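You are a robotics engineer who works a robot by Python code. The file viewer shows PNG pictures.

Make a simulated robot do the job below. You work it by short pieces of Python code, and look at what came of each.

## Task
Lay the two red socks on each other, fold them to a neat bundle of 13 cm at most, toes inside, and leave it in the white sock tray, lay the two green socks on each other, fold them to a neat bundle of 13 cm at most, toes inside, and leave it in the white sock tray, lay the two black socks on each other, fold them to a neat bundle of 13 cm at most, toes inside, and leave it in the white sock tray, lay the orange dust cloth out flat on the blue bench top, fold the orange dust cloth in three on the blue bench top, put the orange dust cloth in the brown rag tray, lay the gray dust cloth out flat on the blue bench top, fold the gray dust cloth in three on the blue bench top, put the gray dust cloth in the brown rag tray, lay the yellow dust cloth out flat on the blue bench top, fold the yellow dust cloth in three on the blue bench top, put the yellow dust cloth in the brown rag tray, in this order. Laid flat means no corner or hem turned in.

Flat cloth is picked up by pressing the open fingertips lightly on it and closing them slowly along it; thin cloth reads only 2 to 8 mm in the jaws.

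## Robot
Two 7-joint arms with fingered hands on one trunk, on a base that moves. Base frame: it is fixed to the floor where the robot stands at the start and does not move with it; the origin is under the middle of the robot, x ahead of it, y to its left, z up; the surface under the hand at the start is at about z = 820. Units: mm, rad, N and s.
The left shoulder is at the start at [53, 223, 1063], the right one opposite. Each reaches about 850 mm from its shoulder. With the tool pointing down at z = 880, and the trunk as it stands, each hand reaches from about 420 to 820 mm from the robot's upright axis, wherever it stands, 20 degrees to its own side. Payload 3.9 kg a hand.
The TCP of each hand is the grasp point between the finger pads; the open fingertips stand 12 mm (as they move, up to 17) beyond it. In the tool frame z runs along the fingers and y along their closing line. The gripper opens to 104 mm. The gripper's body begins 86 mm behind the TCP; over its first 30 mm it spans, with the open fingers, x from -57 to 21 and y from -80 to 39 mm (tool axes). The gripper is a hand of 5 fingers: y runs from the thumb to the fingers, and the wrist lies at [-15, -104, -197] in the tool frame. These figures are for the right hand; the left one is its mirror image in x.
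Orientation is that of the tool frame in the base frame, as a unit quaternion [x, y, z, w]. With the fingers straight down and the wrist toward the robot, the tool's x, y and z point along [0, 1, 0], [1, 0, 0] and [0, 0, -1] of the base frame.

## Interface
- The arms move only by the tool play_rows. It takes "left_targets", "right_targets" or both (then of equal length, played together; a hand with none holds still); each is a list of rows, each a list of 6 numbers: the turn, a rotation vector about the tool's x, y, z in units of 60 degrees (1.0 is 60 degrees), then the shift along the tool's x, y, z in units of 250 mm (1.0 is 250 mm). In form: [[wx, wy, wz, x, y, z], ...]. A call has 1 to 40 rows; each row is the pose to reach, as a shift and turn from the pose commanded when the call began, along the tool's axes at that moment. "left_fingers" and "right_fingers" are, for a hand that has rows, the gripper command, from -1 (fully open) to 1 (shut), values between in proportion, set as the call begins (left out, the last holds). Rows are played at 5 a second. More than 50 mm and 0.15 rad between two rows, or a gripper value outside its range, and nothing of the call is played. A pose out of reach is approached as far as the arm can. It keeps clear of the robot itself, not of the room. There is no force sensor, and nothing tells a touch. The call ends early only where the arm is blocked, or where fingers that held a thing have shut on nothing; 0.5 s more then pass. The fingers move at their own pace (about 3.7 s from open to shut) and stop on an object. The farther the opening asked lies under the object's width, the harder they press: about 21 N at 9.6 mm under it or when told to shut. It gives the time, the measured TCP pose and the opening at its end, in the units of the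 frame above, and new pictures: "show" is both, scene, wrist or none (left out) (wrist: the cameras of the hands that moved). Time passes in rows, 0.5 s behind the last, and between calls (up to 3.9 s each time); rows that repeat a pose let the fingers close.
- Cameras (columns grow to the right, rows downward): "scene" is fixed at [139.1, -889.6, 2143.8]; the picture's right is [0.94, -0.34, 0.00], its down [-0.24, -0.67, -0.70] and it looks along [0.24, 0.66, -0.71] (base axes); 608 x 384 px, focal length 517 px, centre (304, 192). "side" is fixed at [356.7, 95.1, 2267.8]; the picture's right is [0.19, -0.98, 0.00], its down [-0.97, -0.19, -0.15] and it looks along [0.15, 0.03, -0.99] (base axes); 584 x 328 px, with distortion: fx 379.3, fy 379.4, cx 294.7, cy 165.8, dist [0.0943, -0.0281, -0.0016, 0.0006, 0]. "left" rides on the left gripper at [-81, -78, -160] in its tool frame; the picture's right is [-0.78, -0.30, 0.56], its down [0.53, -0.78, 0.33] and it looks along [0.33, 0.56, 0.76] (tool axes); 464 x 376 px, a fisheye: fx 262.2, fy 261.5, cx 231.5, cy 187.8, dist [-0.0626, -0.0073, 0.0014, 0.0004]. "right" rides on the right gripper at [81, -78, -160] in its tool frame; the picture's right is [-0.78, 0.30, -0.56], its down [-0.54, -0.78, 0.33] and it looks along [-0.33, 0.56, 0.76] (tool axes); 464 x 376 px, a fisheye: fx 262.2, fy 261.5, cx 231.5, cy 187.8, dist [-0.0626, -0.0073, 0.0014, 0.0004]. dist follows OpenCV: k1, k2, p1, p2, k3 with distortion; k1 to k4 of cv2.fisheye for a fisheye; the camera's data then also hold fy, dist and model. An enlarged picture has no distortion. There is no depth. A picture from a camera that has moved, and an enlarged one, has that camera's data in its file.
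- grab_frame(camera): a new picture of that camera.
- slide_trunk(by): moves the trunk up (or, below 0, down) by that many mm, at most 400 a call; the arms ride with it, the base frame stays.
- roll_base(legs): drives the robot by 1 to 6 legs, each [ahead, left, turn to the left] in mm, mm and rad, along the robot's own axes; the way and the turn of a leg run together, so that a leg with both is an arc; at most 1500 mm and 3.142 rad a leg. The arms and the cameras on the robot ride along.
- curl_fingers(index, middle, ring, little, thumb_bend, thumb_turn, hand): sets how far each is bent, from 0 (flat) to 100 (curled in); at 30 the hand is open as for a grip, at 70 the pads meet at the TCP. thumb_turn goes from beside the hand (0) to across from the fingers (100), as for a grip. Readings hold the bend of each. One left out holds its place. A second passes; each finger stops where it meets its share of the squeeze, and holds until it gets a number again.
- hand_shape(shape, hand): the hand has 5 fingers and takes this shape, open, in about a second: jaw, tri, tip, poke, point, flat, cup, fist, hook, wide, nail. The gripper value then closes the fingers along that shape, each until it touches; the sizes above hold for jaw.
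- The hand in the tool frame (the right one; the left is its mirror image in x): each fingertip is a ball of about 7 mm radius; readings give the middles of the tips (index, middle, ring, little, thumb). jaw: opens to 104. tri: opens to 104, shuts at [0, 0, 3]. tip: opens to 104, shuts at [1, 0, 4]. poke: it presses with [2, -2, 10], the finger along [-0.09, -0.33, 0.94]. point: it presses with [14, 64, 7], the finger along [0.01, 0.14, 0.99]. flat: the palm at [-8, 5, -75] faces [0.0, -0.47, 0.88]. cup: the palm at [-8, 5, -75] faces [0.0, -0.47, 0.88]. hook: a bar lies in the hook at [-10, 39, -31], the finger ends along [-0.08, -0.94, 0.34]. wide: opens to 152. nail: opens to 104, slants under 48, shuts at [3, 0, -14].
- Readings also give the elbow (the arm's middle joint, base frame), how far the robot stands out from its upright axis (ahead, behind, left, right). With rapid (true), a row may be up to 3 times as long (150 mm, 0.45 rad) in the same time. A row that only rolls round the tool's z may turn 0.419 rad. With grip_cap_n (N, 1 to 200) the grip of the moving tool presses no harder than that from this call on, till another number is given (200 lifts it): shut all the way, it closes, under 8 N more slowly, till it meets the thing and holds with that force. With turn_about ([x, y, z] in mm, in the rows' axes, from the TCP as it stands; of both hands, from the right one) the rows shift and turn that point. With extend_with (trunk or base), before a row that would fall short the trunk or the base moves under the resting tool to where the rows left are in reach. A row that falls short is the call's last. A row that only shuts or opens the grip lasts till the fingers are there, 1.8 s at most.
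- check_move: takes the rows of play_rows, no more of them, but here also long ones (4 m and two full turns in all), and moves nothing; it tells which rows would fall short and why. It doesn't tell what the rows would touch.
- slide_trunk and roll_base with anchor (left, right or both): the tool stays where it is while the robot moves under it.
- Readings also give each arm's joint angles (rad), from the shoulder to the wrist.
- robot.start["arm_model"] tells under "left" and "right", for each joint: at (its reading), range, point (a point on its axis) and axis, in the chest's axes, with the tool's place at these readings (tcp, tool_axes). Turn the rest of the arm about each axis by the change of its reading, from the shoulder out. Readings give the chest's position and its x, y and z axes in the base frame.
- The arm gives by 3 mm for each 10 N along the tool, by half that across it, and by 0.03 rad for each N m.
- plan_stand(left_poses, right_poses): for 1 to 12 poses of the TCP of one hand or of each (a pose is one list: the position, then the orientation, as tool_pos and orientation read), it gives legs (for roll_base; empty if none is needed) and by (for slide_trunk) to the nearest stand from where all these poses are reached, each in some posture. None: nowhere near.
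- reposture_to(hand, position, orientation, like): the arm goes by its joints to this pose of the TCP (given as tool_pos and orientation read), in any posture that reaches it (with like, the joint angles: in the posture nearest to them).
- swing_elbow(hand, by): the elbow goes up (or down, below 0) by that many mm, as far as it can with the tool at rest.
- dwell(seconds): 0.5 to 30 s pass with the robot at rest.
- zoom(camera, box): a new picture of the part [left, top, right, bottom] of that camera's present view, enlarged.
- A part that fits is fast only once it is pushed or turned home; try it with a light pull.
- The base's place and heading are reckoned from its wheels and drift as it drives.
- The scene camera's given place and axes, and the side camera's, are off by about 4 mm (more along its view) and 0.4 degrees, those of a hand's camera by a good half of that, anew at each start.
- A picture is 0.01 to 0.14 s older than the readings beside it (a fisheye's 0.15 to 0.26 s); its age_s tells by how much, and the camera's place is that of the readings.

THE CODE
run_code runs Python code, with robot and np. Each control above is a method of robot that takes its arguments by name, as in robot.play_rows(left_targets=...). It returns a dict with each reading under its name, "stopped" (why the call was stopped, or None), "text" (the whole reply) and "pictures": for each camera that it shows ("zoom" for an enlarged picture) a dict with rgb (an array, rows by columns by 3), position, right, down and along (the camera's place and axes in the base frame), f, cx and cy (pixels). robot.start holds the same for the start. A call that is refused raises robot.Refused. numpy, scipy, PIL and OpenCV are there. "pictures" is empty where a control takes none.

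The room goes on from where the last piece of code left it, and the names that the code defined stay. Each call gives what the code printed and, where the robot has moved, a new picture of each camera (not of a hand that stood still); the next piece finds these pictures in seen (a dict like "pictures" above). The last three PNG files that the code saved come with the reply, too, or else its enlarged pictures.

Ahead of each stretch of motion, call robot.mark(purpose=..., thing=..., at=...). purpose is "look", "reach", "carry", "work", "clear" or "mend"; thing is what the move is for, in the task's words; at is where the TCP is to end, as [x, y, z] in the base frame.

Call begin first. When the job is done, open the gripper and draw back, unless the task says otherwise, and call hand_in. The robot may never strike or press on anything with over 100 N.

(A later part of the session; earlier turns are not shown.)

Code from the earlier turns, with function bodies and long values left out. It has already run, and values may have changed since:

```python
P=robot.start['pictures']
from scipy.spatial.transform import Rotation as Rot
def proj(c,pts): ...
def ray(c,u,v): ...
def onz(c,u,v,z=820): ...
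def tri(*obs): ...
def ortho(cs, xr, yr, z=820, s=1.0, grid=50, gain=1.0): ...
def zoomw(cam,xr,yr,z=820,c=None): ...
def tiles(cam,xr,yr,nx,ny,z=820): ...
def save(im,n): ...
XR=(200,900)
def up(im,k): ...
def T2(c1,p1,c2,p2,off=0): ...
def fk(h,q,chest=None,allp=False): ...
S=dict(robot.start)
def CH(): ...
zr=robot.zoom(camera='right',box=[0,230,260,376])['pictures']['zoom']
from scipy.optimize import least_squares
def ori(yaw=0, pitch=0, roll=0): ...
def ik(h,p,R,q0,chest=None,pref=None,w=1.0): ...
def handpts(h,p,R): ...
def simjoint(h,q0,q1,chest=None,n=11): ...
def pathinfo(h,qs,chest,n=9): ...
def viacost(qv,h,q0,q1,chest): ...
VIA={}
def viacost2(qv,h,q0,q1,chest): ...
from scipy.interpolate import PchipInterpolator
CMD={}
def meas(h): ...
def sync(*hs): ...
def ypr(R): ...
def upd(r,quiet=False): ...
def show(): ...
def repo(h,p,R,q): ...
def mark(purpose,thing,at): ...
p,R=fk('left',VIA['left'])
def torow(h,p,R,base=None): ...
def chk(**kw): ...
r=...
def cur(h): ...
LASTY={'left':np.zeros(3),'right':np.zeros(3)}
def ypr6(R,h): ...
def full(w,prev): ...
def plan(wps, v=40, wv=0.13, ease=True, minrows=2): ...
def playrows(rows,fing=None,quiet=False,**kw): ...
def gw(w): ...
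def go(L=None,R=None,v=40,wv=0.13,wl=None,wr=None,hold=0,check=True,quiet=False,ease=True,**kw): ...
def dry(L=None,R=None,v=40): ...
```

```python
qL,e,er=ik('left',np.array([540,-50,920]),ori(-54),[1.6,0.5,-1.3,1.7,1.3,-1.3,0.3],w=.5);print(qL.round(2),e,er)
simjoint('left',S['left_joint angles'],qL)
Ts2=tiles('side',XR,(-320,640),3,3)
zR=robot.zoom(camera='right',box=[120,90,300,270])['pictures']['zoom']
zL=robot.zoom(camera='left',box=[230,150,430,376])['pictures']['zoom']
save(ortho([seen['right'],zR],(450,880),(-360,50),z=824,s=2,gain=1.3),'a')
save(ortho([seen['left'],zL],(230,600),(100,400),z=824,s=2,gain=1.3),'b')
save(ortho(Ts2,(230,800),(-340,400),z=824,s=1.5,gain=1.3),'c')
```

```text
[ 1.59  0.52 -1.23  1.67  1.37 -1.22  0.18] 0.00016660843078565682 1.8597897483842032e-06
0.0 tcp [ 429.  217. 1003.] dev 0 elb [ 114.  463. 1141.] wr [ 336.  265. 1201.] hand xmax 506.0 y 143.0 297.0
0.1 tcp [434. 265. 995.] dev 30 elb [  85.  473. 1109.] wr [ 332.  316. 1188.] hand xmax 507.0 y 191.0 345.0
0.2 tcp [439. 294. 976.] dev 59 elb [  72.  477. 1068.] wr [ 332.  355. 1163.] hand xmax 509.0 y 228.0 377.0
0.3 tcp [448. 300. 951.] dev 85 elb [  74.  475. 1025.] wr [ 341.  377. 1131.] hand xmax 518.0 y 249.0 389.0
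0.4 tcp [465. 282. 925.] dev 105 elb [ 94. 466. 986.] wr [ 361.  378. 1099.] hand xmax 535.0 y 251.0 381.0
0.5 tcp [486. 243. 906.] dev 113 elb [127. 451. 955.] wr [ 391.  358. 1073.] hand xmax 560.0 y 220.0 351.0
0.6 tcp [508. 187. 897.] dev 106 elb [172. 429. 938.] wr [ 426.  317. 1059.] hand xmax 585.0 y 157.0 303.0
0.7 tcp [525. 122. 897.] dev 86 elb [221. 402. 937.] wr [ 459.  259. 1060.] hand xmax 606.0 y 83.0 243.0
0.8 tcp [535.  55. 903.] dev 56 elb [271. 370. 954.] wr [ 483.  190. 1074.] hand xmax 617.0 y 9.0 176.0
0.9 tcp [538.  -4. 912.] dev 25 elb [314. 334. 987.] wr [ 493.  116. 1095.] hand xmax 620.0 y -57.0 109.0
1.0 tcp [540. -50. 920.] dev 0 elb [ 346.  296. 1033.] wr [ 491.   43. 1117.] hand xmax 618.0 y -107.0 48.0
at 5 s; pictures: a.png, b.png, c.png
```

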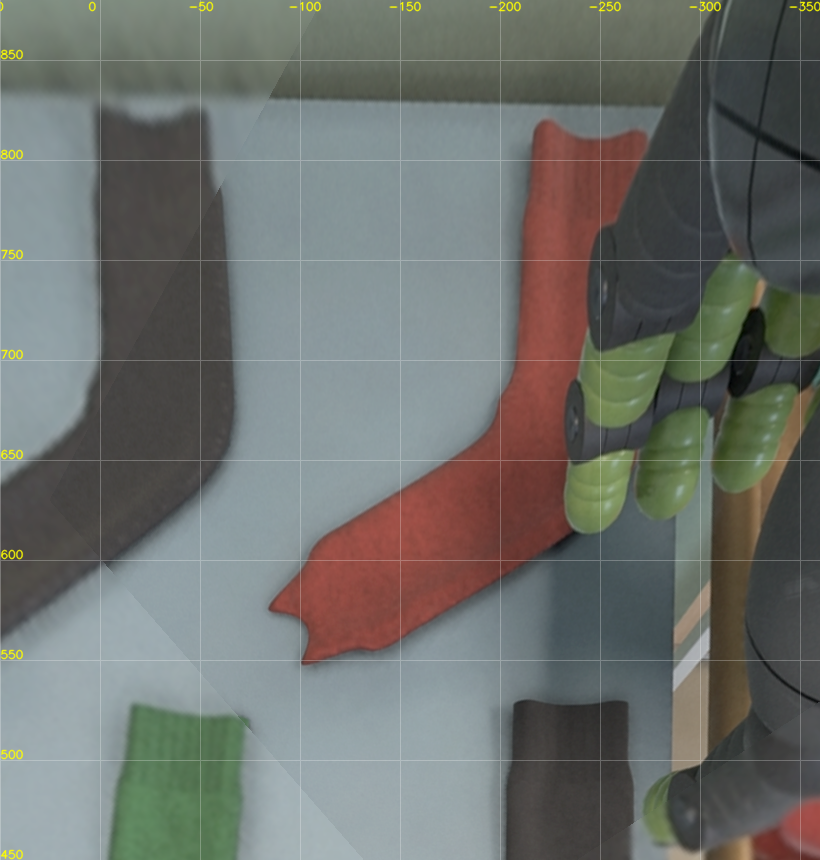

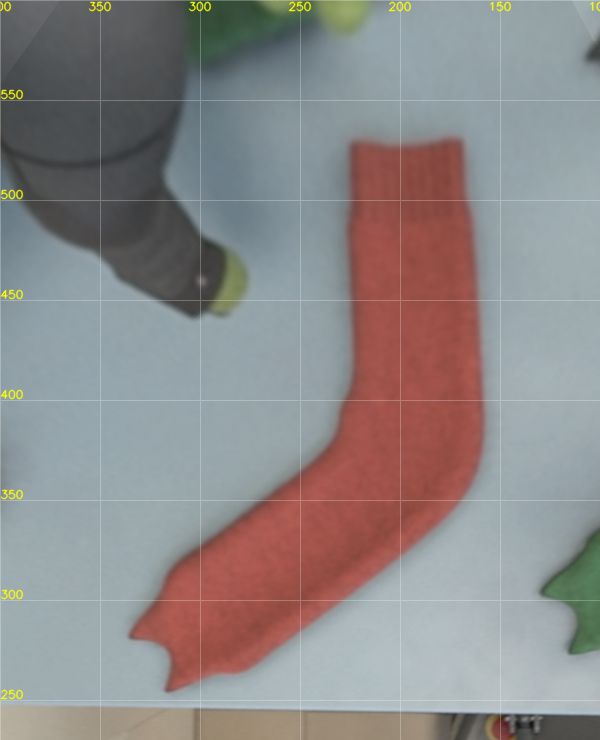

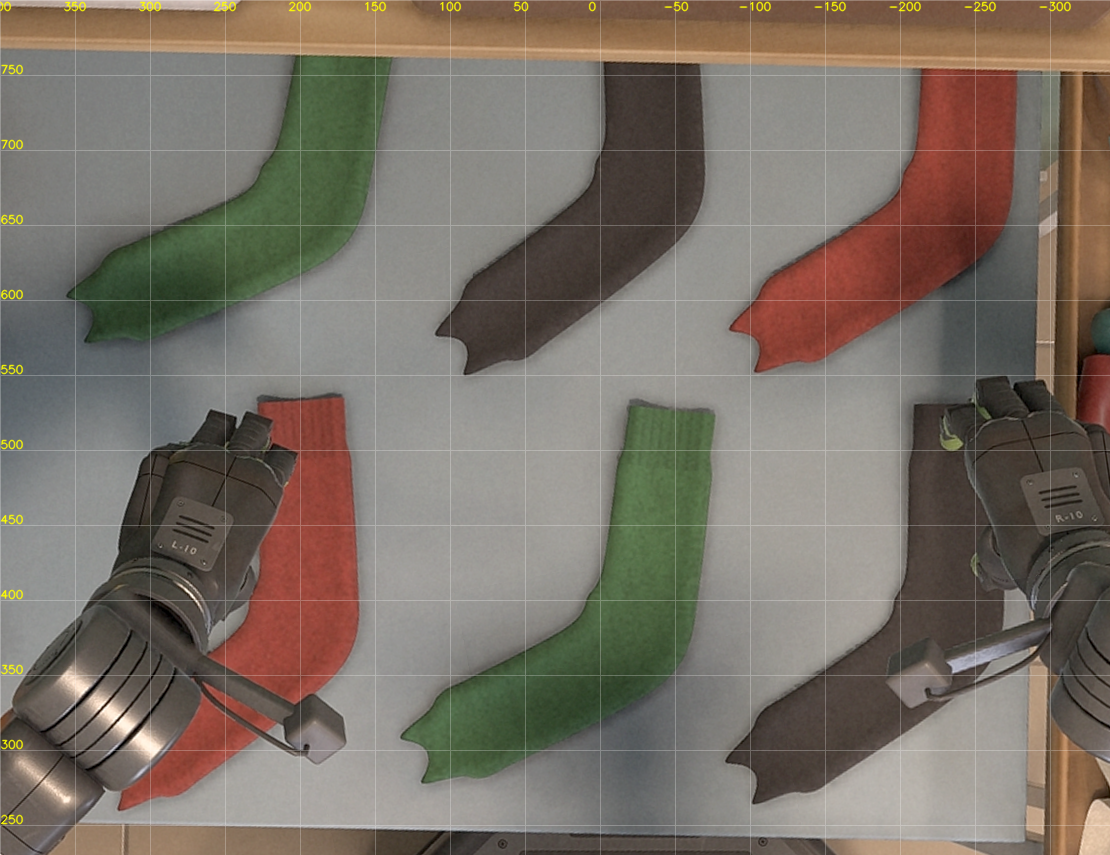

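```python
mark('reach','red socks',[540,-50,920])
try:
    repo('left',[540,-50,920],ori(-54),qL); LASTY['left']=np.array([-54,0,0.])
except robot.Refused as e: print('refused',e)
```

```text
left [540.  -49.7 920.2] ypr [-54.   -0.3  -0. ] w 60.7 q [ 1.57  0.51 -1.19  1.67  1.35 -1.26  0.18] elb [346.0, 294.0, 1027.0] ('err', array([0. , 0.3, 0.2]))
right [ 449.6 -203.8 1020.5] ypr [10.   0.   0.2] w 60.4 q [ 2.41  0.82 -1.81  2.14 -1.63  1.28 -1.96] elb [240.0, -520.0, 1213.0] ('err', array([-0.4, -3.8,  0.5]))
t 10.5 base [-3.7, -73.3, -0.001] chest [15.4, -72.7, 1069.6] 8.7 [-186.0, 205.0]
at 11 s; pictures: scene, left, side
```

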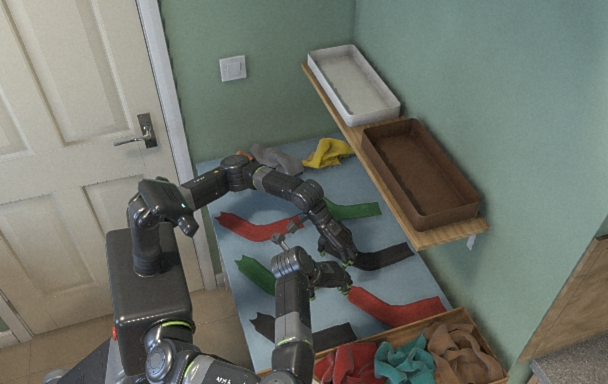

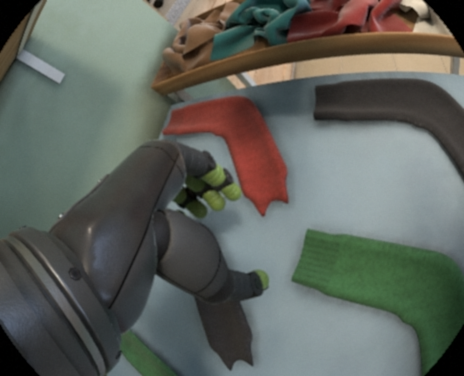

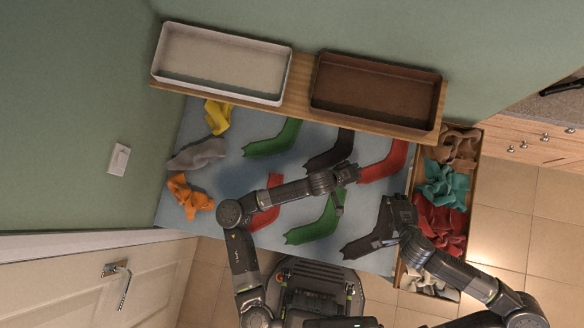

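```python
zL2=robot.zoom(camera='left',box=[150,70,310,230])['pictures']['zoom']
zL3=robot.zoom(camera='left',box=[280,200,400,320])['pictures']['zoom']
zR2=robot.zoom(camera='right',box=[130,100,290,260])['pictures']['zoom']
save(up(zL2['rgb'],2),'a');save(up(zR2['rgb'],2),'b');save(up(zL3['rgb'],2),'c')
print(S['left_fingertips'],S['right_fingertips'],S['left_bend'])
```

```text
[[-5.6, 37.4, 3.4], [11.2, 36.4, 4.1], [27.3, 37.9, 0.1], [41.8, 36.2, -10.9], [-0.2, -38.1, 2.9]] [[5.7, 37.3, 3.9], [-10.6, 37.1, 3.7], [-26.2, 38.4, 0.5], [-41.6, 35.7, -11.3], [-0.7, -38.5, 2.8]] [47.0, 47.0, 47.0, 48.0, 47.0, 100.0]
at 11 s; pictures: a.png, b.png, c.png
```

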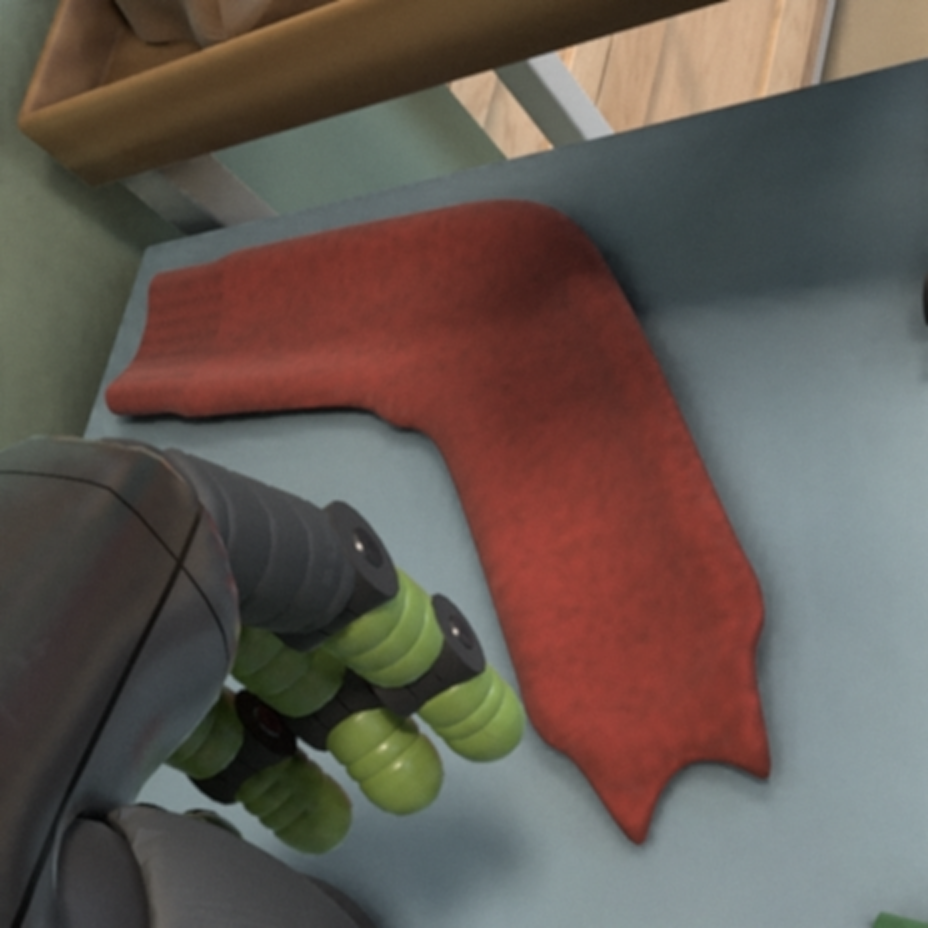

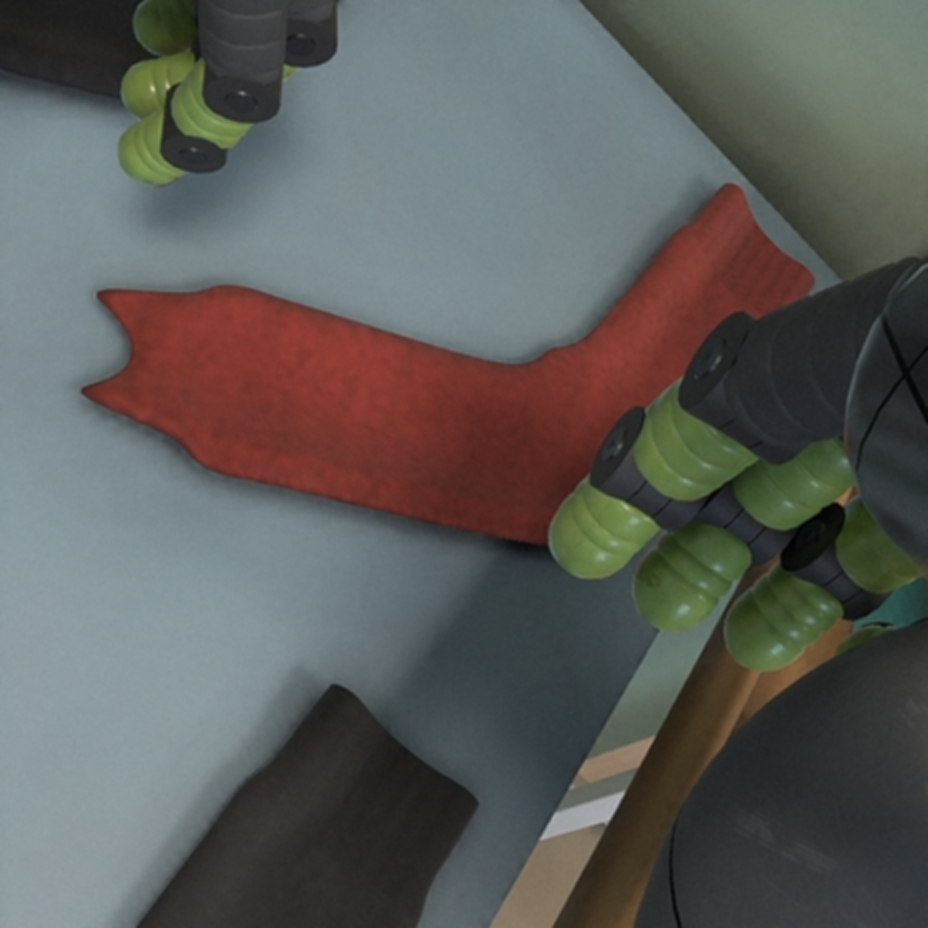

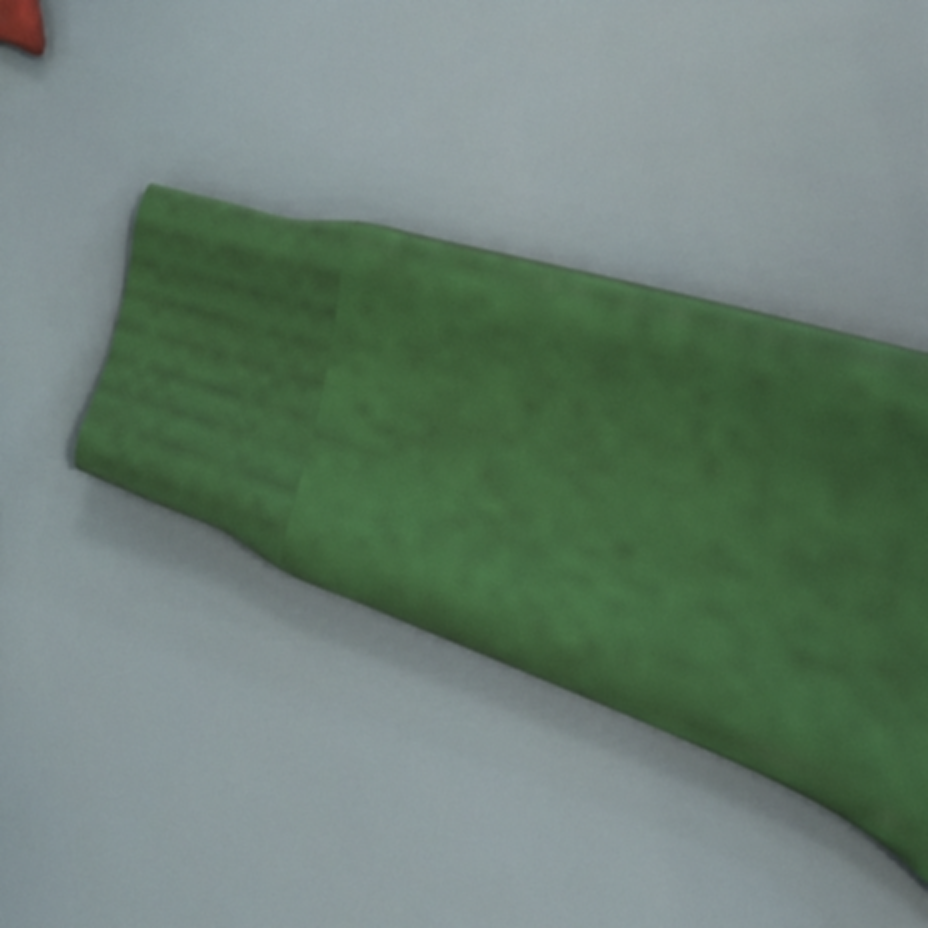

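```python
print('toe far',T2(zL2,(638,842),zR2,(98,294)),'toe near',T2(zL2,(768,776),zR2,(82,392)),'notch',T2(zL2,(700,762),zR2,(131,350)))
print('cuff L top',T2(zL2,(107,390),zR2,(731,184)),'cuff R top',T2(zL2,(152,279),zR2,(812,277)),'cuff mid',T2(zL2,(143,335),zR2,(762,238)))
print('ankle bump',T2(zL2,(398,424),zR2,(548,351)))
print('bench corner',onz(zL2,146/2,249/2,820),onz(zL2,900/2,66/2,820),onz(zR2,600/2,740/2,820),onz(zR2,700/2,130/2,820))
print('box rim',onz(zL2,22/2,122/2,880),onz(zL2,400/2,8/2,880))
save(ortho([seen['left'],zL2],(450,880),(-360,50),z=826,s=2,gain=1.3),'a')
```

```text
toe far (array([572.1, -84.7, 827.7]), [0.9, 0.9]) toe near (array([ 544.2, -101.1,  829.1]), [1.1, 1.1]) notch (array([ 559.3, -102.3,  834.3]), [2.7, 2.7])
cuff L top (array([ 791.6, -214.4,  842.3]), [1.3, 1.3]) cuff R top (array([ 806.6, -268.8,  828. ]), [0.7, 0.7]) cuff mid (array([ 790.8, -239. ,  835.7]), [1.0, 1.0])
ankle bump (array([ 675.1, -198.3,  825.9]), [1.5, 1.5])
bench corner [ 826.59148368 -290.50110338  820.        ] [ 542.91463734 -285.55778594  820.        ] [ 575.34259971 -288.85315713  820.        ] [ 832.53159254 -195.0103325   820.        ]
box rim [ 827.32072419 -300.46690839  880.        ] [ 657.22783591 -289.55271041  880.        ]
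at 11 s; pictures: a.png
```

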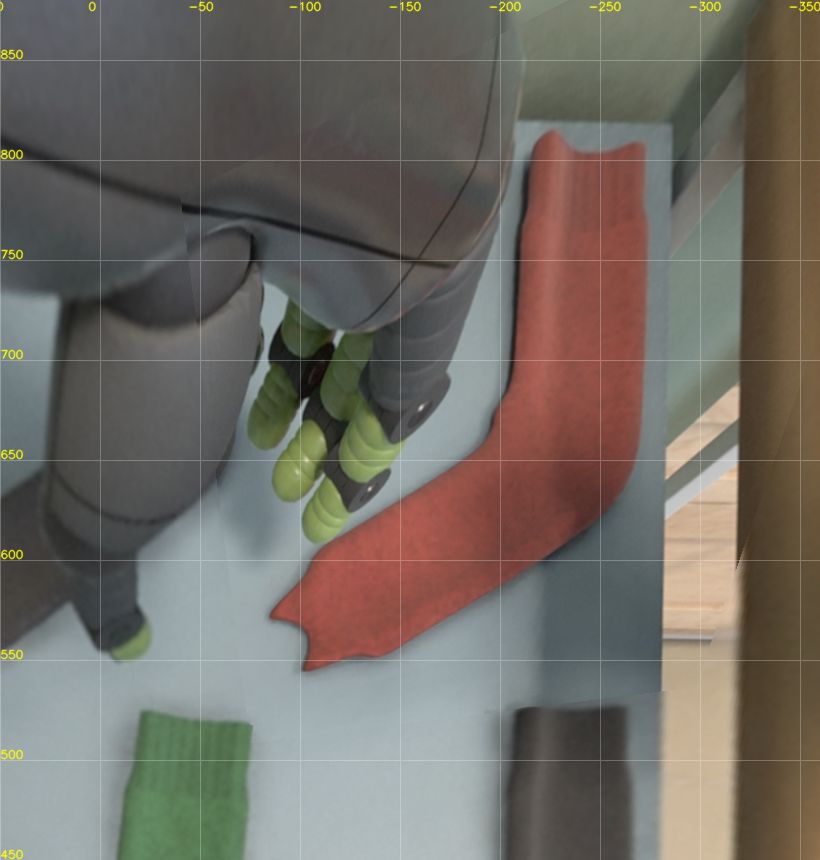

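```python
mark('reach','red socks',[762,-236,834])
go(L=[[578,-128,870,-58,0,0],[584,-139,846]],R=[[735,-232,880,8,0,0],[762,-235,846]],wl=44,wr=44,v=[35,15])
save(up(robot.zoom(camera='left',box=[130,100,350,320])['pictures']['zoom']['rgb'],2),'a')
save(up(robot.zoom(camera='right',box=[114,100,334,320])['pictures']['zoom']['rgb'],2),'b')
```

```text
left [ 584.  -139.   846.1] ypr [-58.1  -0.4  -0. ] w 43.6 q [ 1.48  0.22 -1.26  1.31  1.26 -1.11  0.02] elb [369.0, 203.0, 996.0] ('err', array([0. , 0. , 0.1]))
right [ 761.4 -236.8  846.5] ypr [ 8.2  0.2 -0. ] w 43.9 q [ 1.77  0.28 -1.82  0.71 -1.58  0.84 -2.78] elb [372.0, -368.0, 1077.0] ('err', array([-0.6, -1.8,  0.5]))
t 14.5 base [-3.7, -73.3, -0.001] chest [16.4, -72.8, 1070.7] 8.7 [-186.0, 205.0]
at 14 s; pictures: scene, right, left, side, a.png, b.png
```

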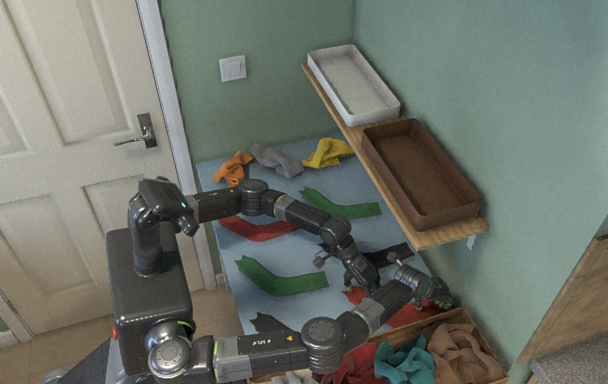

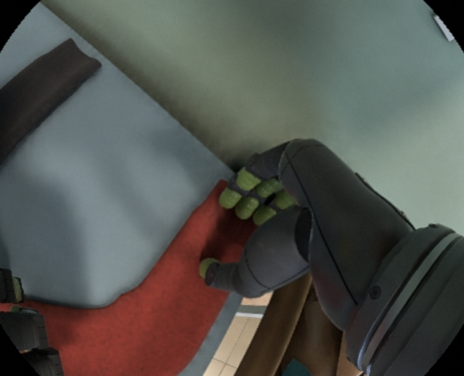

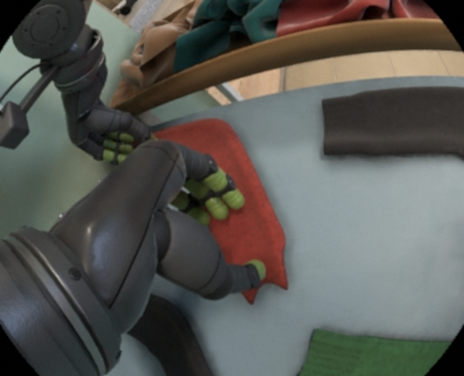

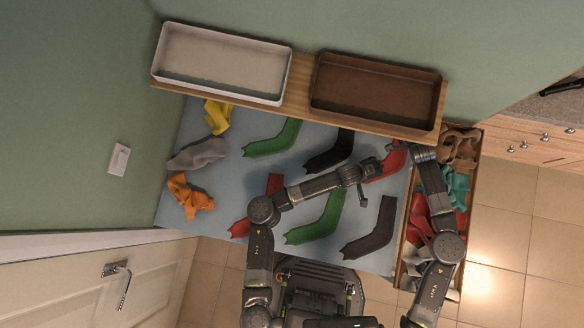

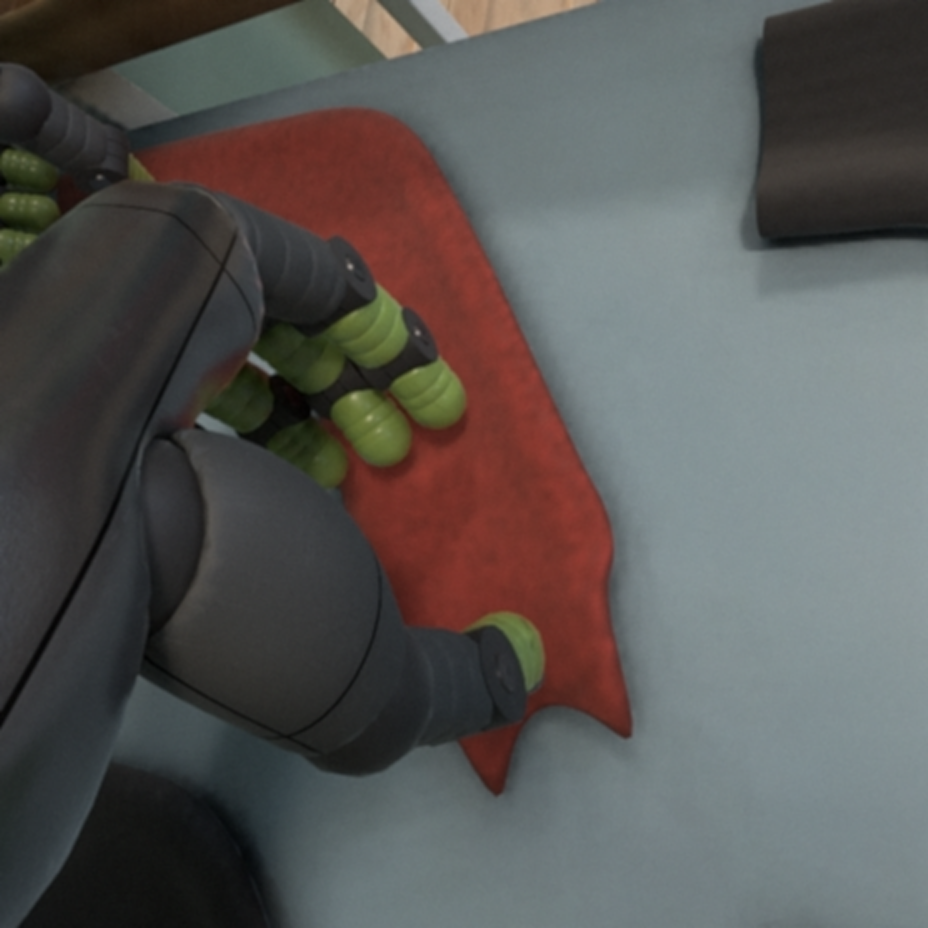

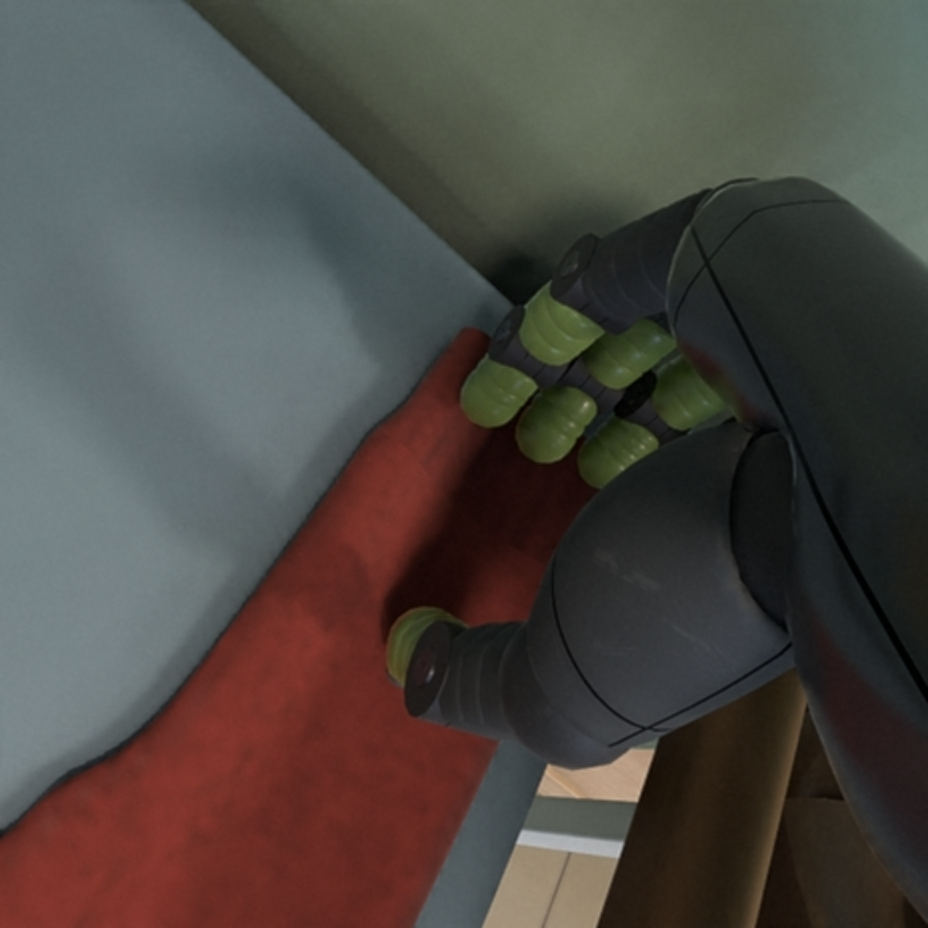

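```python
go(L=[[584,-139,833]],R=[[762,-235,833]],v=6)
print(S['left_fingertips'],S['right_fingertips'])
def zz(h,n,box=None):
    box=box or ([130,100,350,320] if h=='left' else [114,100,334,320])
    z=robot.zoom(camera=h,box=box)['pictures']['zoom']; save(up(z['rgb'],2),n); return z
zz('left','a');zz('right','b')
```

```text
left [ 584.2 -138.8  833.4] ypr [-58.1  -0.3  -0. ] w 43.6 q [ 1.46  0.22 -1.27  1.31  1.25 -1.09  0.01] elb [367.0, 203.0, 989.0] ('err', array([0.2, 0.2, 0.4]))
right [ 761.3 -236.6  834.2] ypr [ 8.2  0.2 -0. ] w 43.9 q [ 1.75  0.28 -1.82  0.7  -1.59  0.82 -2.78] elb [373.0, -367.0, 1070.0] ('err', array([-0.7, -1.6,  1.2]))
t 15.7 base [-3.7, -73.3, -0.001] chest [16.1, -72.8, 1070.8] 8.7 [-186.0, 205.0]
[[-5.6, 28.7, 4.5], [11.2, 29.5, 3.1], [27.3, 30.2, -0.2], [43.0, 31.1, -11.6], [-0.6, -29.4, 2.7]] [[6.3, 28.7, 4.3], [-11.1, 29.6, 3.5], [-26.6, 30.0, 0.3], [-42.0, 31.3, -11.9], [-0.2, -29.9, 3.6]]
at 16 s; pictures: scene, right, left, side, a.png, b.png
```

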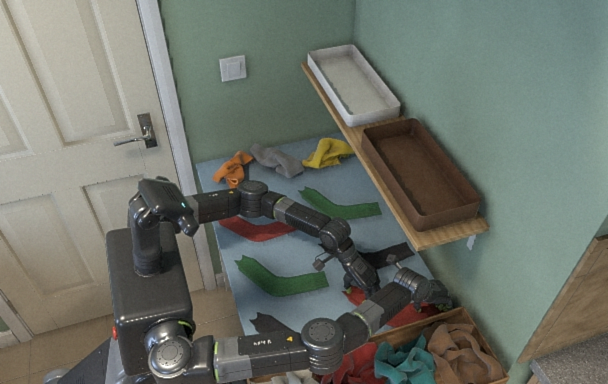

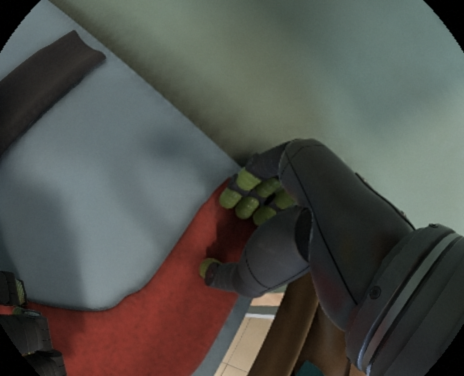

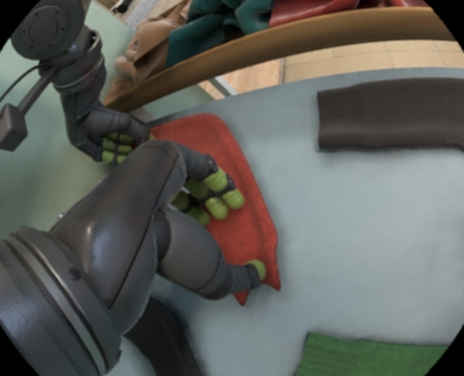

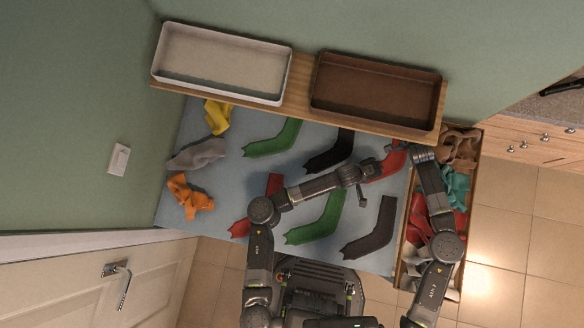

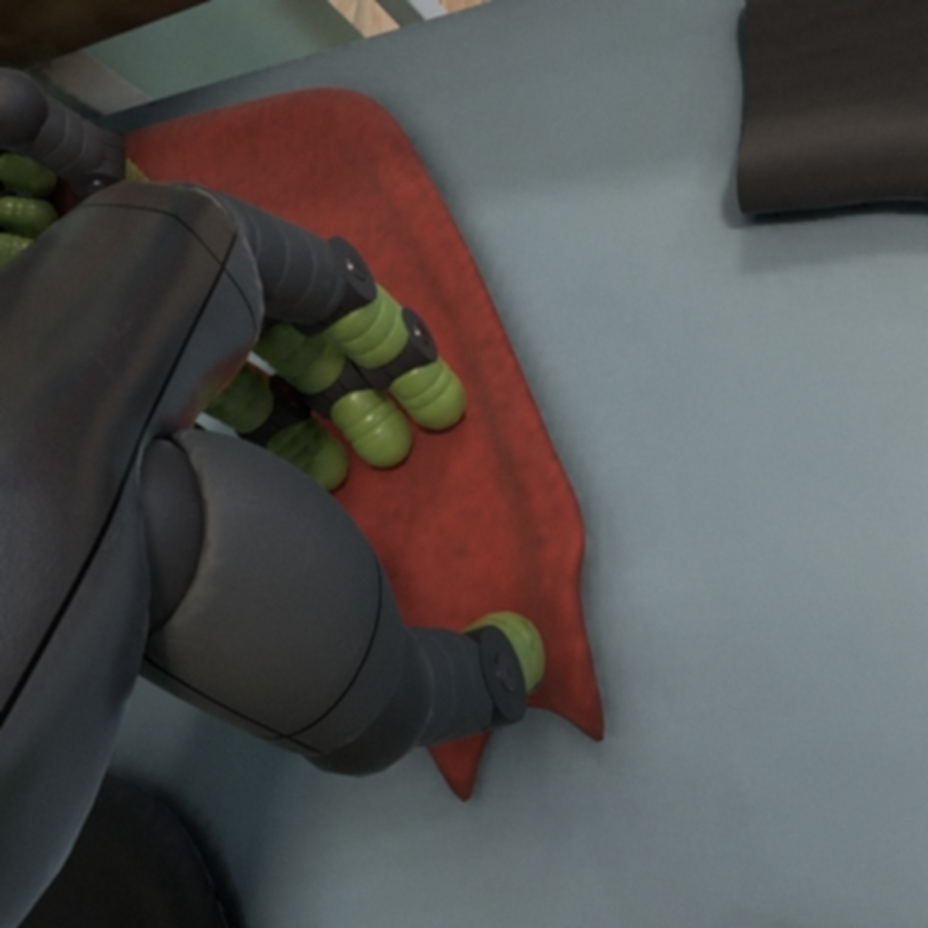

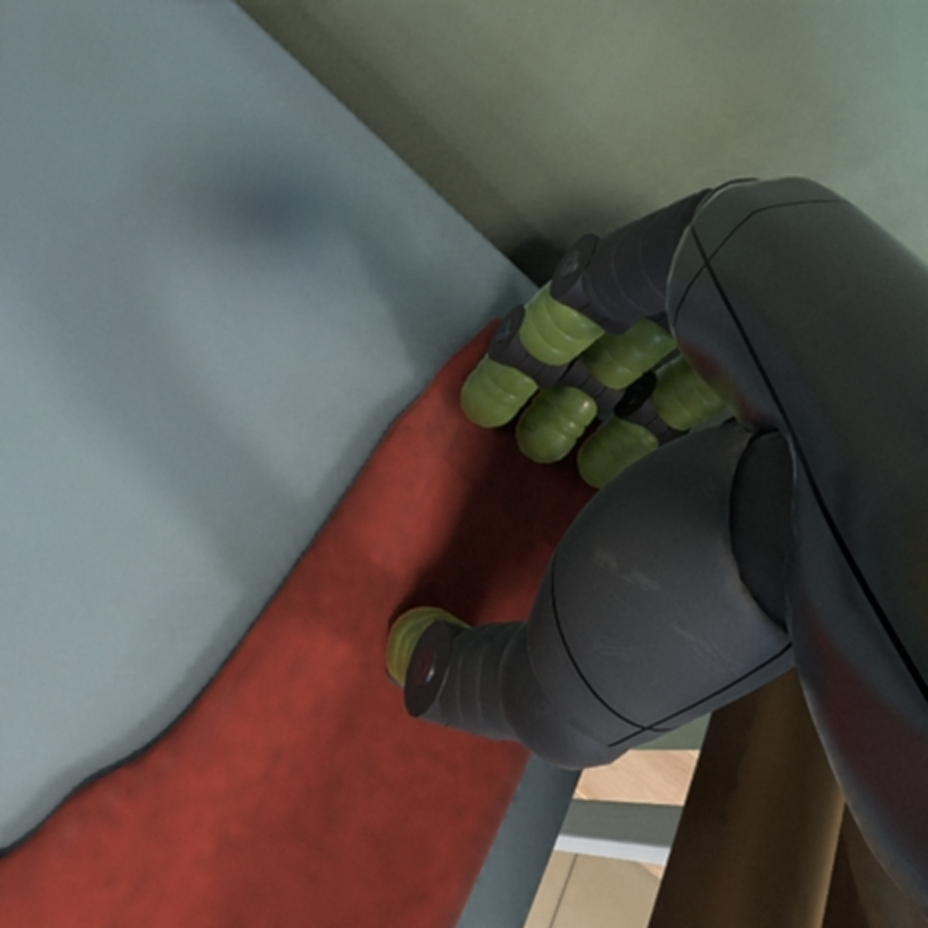

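```python
def shifted(h,d):  # pose list shifted along tool axes (mm)
    w=cur(h); w[:3]+=CMD[h][1]@np.array(d,float); return list(w)
def slide(ds,widths,n=8,hold=2,**kw):
    rows={}
    for h,d in ds.items():
        a=cur(h); b=np.array(shifted(h,d)); r=[]
        for i in range(1,n+1):
            w=a+(b-a)*i/n; w[2]=a[2]+(b[2]-a[2])*min(1,i/1.5); r.append(w)
        rows[h]=np.array(r+[b]*hold)
    return playrows(rows,{h:gw(w) for h,w in widths.items()},**kw)
slide({'left':[0,14,2],'right':[0,-14,2]},{'left':0,'right':0},n=7,hold=3)
print(S['left_fingertips'],S['right_fingertips'])
zz('left','a');zz('right','b')
```

```text
left [ 591.7 -151.8  833.4] ypr [-58.1  -0.2   0.1] w 0.0 q [ 1.47  0.17 -1.26  1.24  1.25 -1.09 -0.01] elb [370.0, 187.0, 991.0] ('err', array([ 0.3, -0.9,  2.4]))
right [ 747.  -239.1  834.2] ypr [ 8.2  0.2 -0.1] w 0.0 q [ 1.77  0.34 -1.85  0.84 -1.64  0.81 -2.68] elb [367.0, -387.0, 1077.0] ('err', array([-1.1, -2.2,  3.2]))
t 18.2 base [-3.7, -73.3, -0.001] chest [15.2, -72.9, 1070.7] 8.6 [-186.0, 205.0]
[[-5.6, 4.8, 3.8], [10.6, 2.2, 4.4], [26.7, -0.2, 1.1], [42.5, 2.1, -12.4], [-0.5, -9.2, 4.2]] [[7.3, 5.2, 4.9], [-9.4, 3.1, 4.0], [-27.7, 0.1, 0.7], [-43.3, 2.2, -12.5], [-0.5, -7.8, 3.1]]
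at 19 s; pictures: scene, right, left, side, a.png, b.png
```

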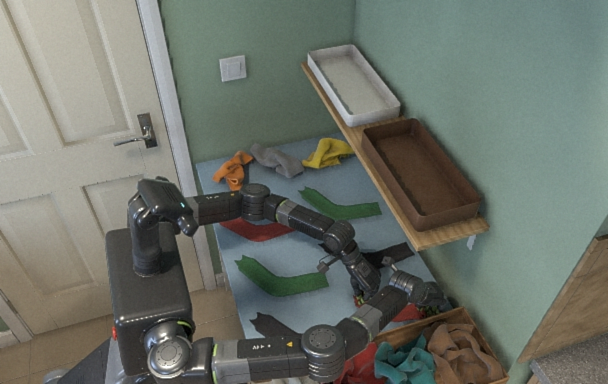

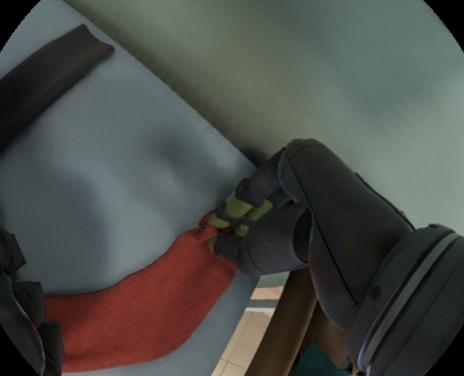

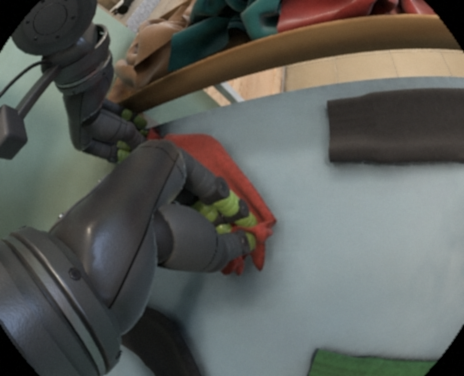

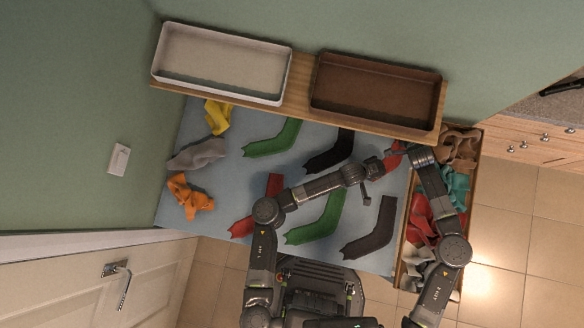

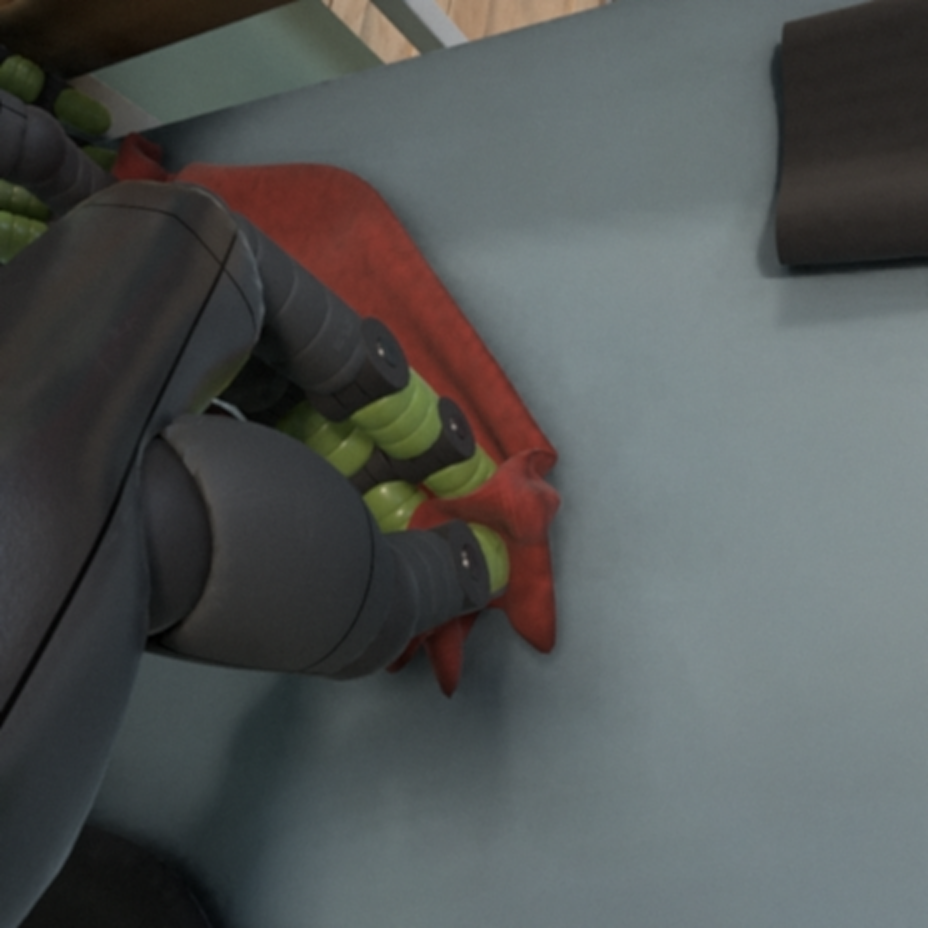

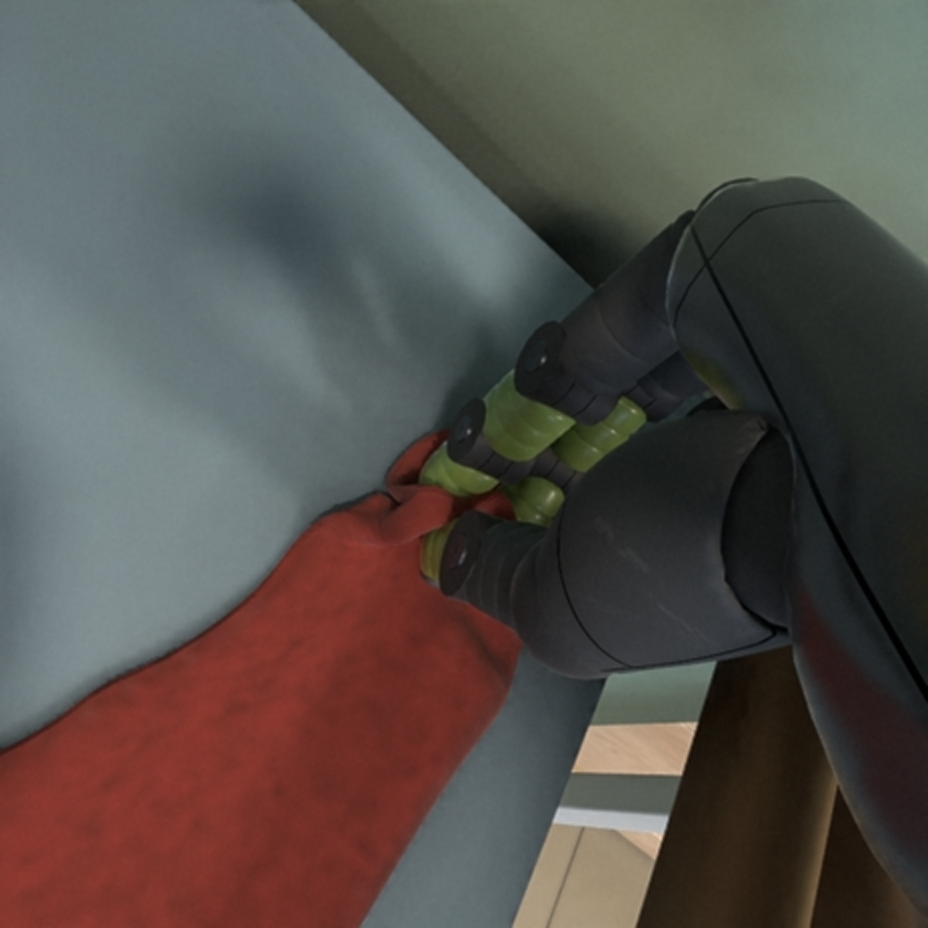

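```python
mark('carry','red socks',[306,271,842])
go(L=[[586,-146,880,-59],[500,-50,935,-76]],R=[[742,-232,880,7],[620,-180,935,-10]],v=[18,30])
save(ortho([P['right'],zr],(-1200,400),(-900,800),z=0,gain=1.3,s=.5,grid=100),'c')
z=robot.zoom(camera='scene',box=[250,170,450,330])['pictures']['zoom']; save(up(z['rgb'],2),'a')
zz('left','b',[100,60,400,360])
```

```text
left [499.9 -49.3 935.2] ypr [-76.   -0.2  -0.3] w 0.0 q [ 1.56  0.52 -1.11  1.68  1.6  -1.33 -0.21] elb [344.0, 298.0, 1023.0] ('err', array([-0.1,  0.7,  0.2]))
right [ 618.8 -181.9  935.9] ypr [-10.2   0.   -0.2] w 0.0 q [ 2.15  0.44 -1.96  1.56 -1.82  1.19 -1.78] elb [333.0, -419.0, 1182.0] ('err', array([-1.2, -1.9,  0.9]))
t 21.8 base [-3.7, -73.3, -0.001] chest [16.8, -72.2, 1068.4] 8.8 [-186.0, 205.0]
at 23 s; pictures: scene, right, left, side, c.png, a.png, b.png
```

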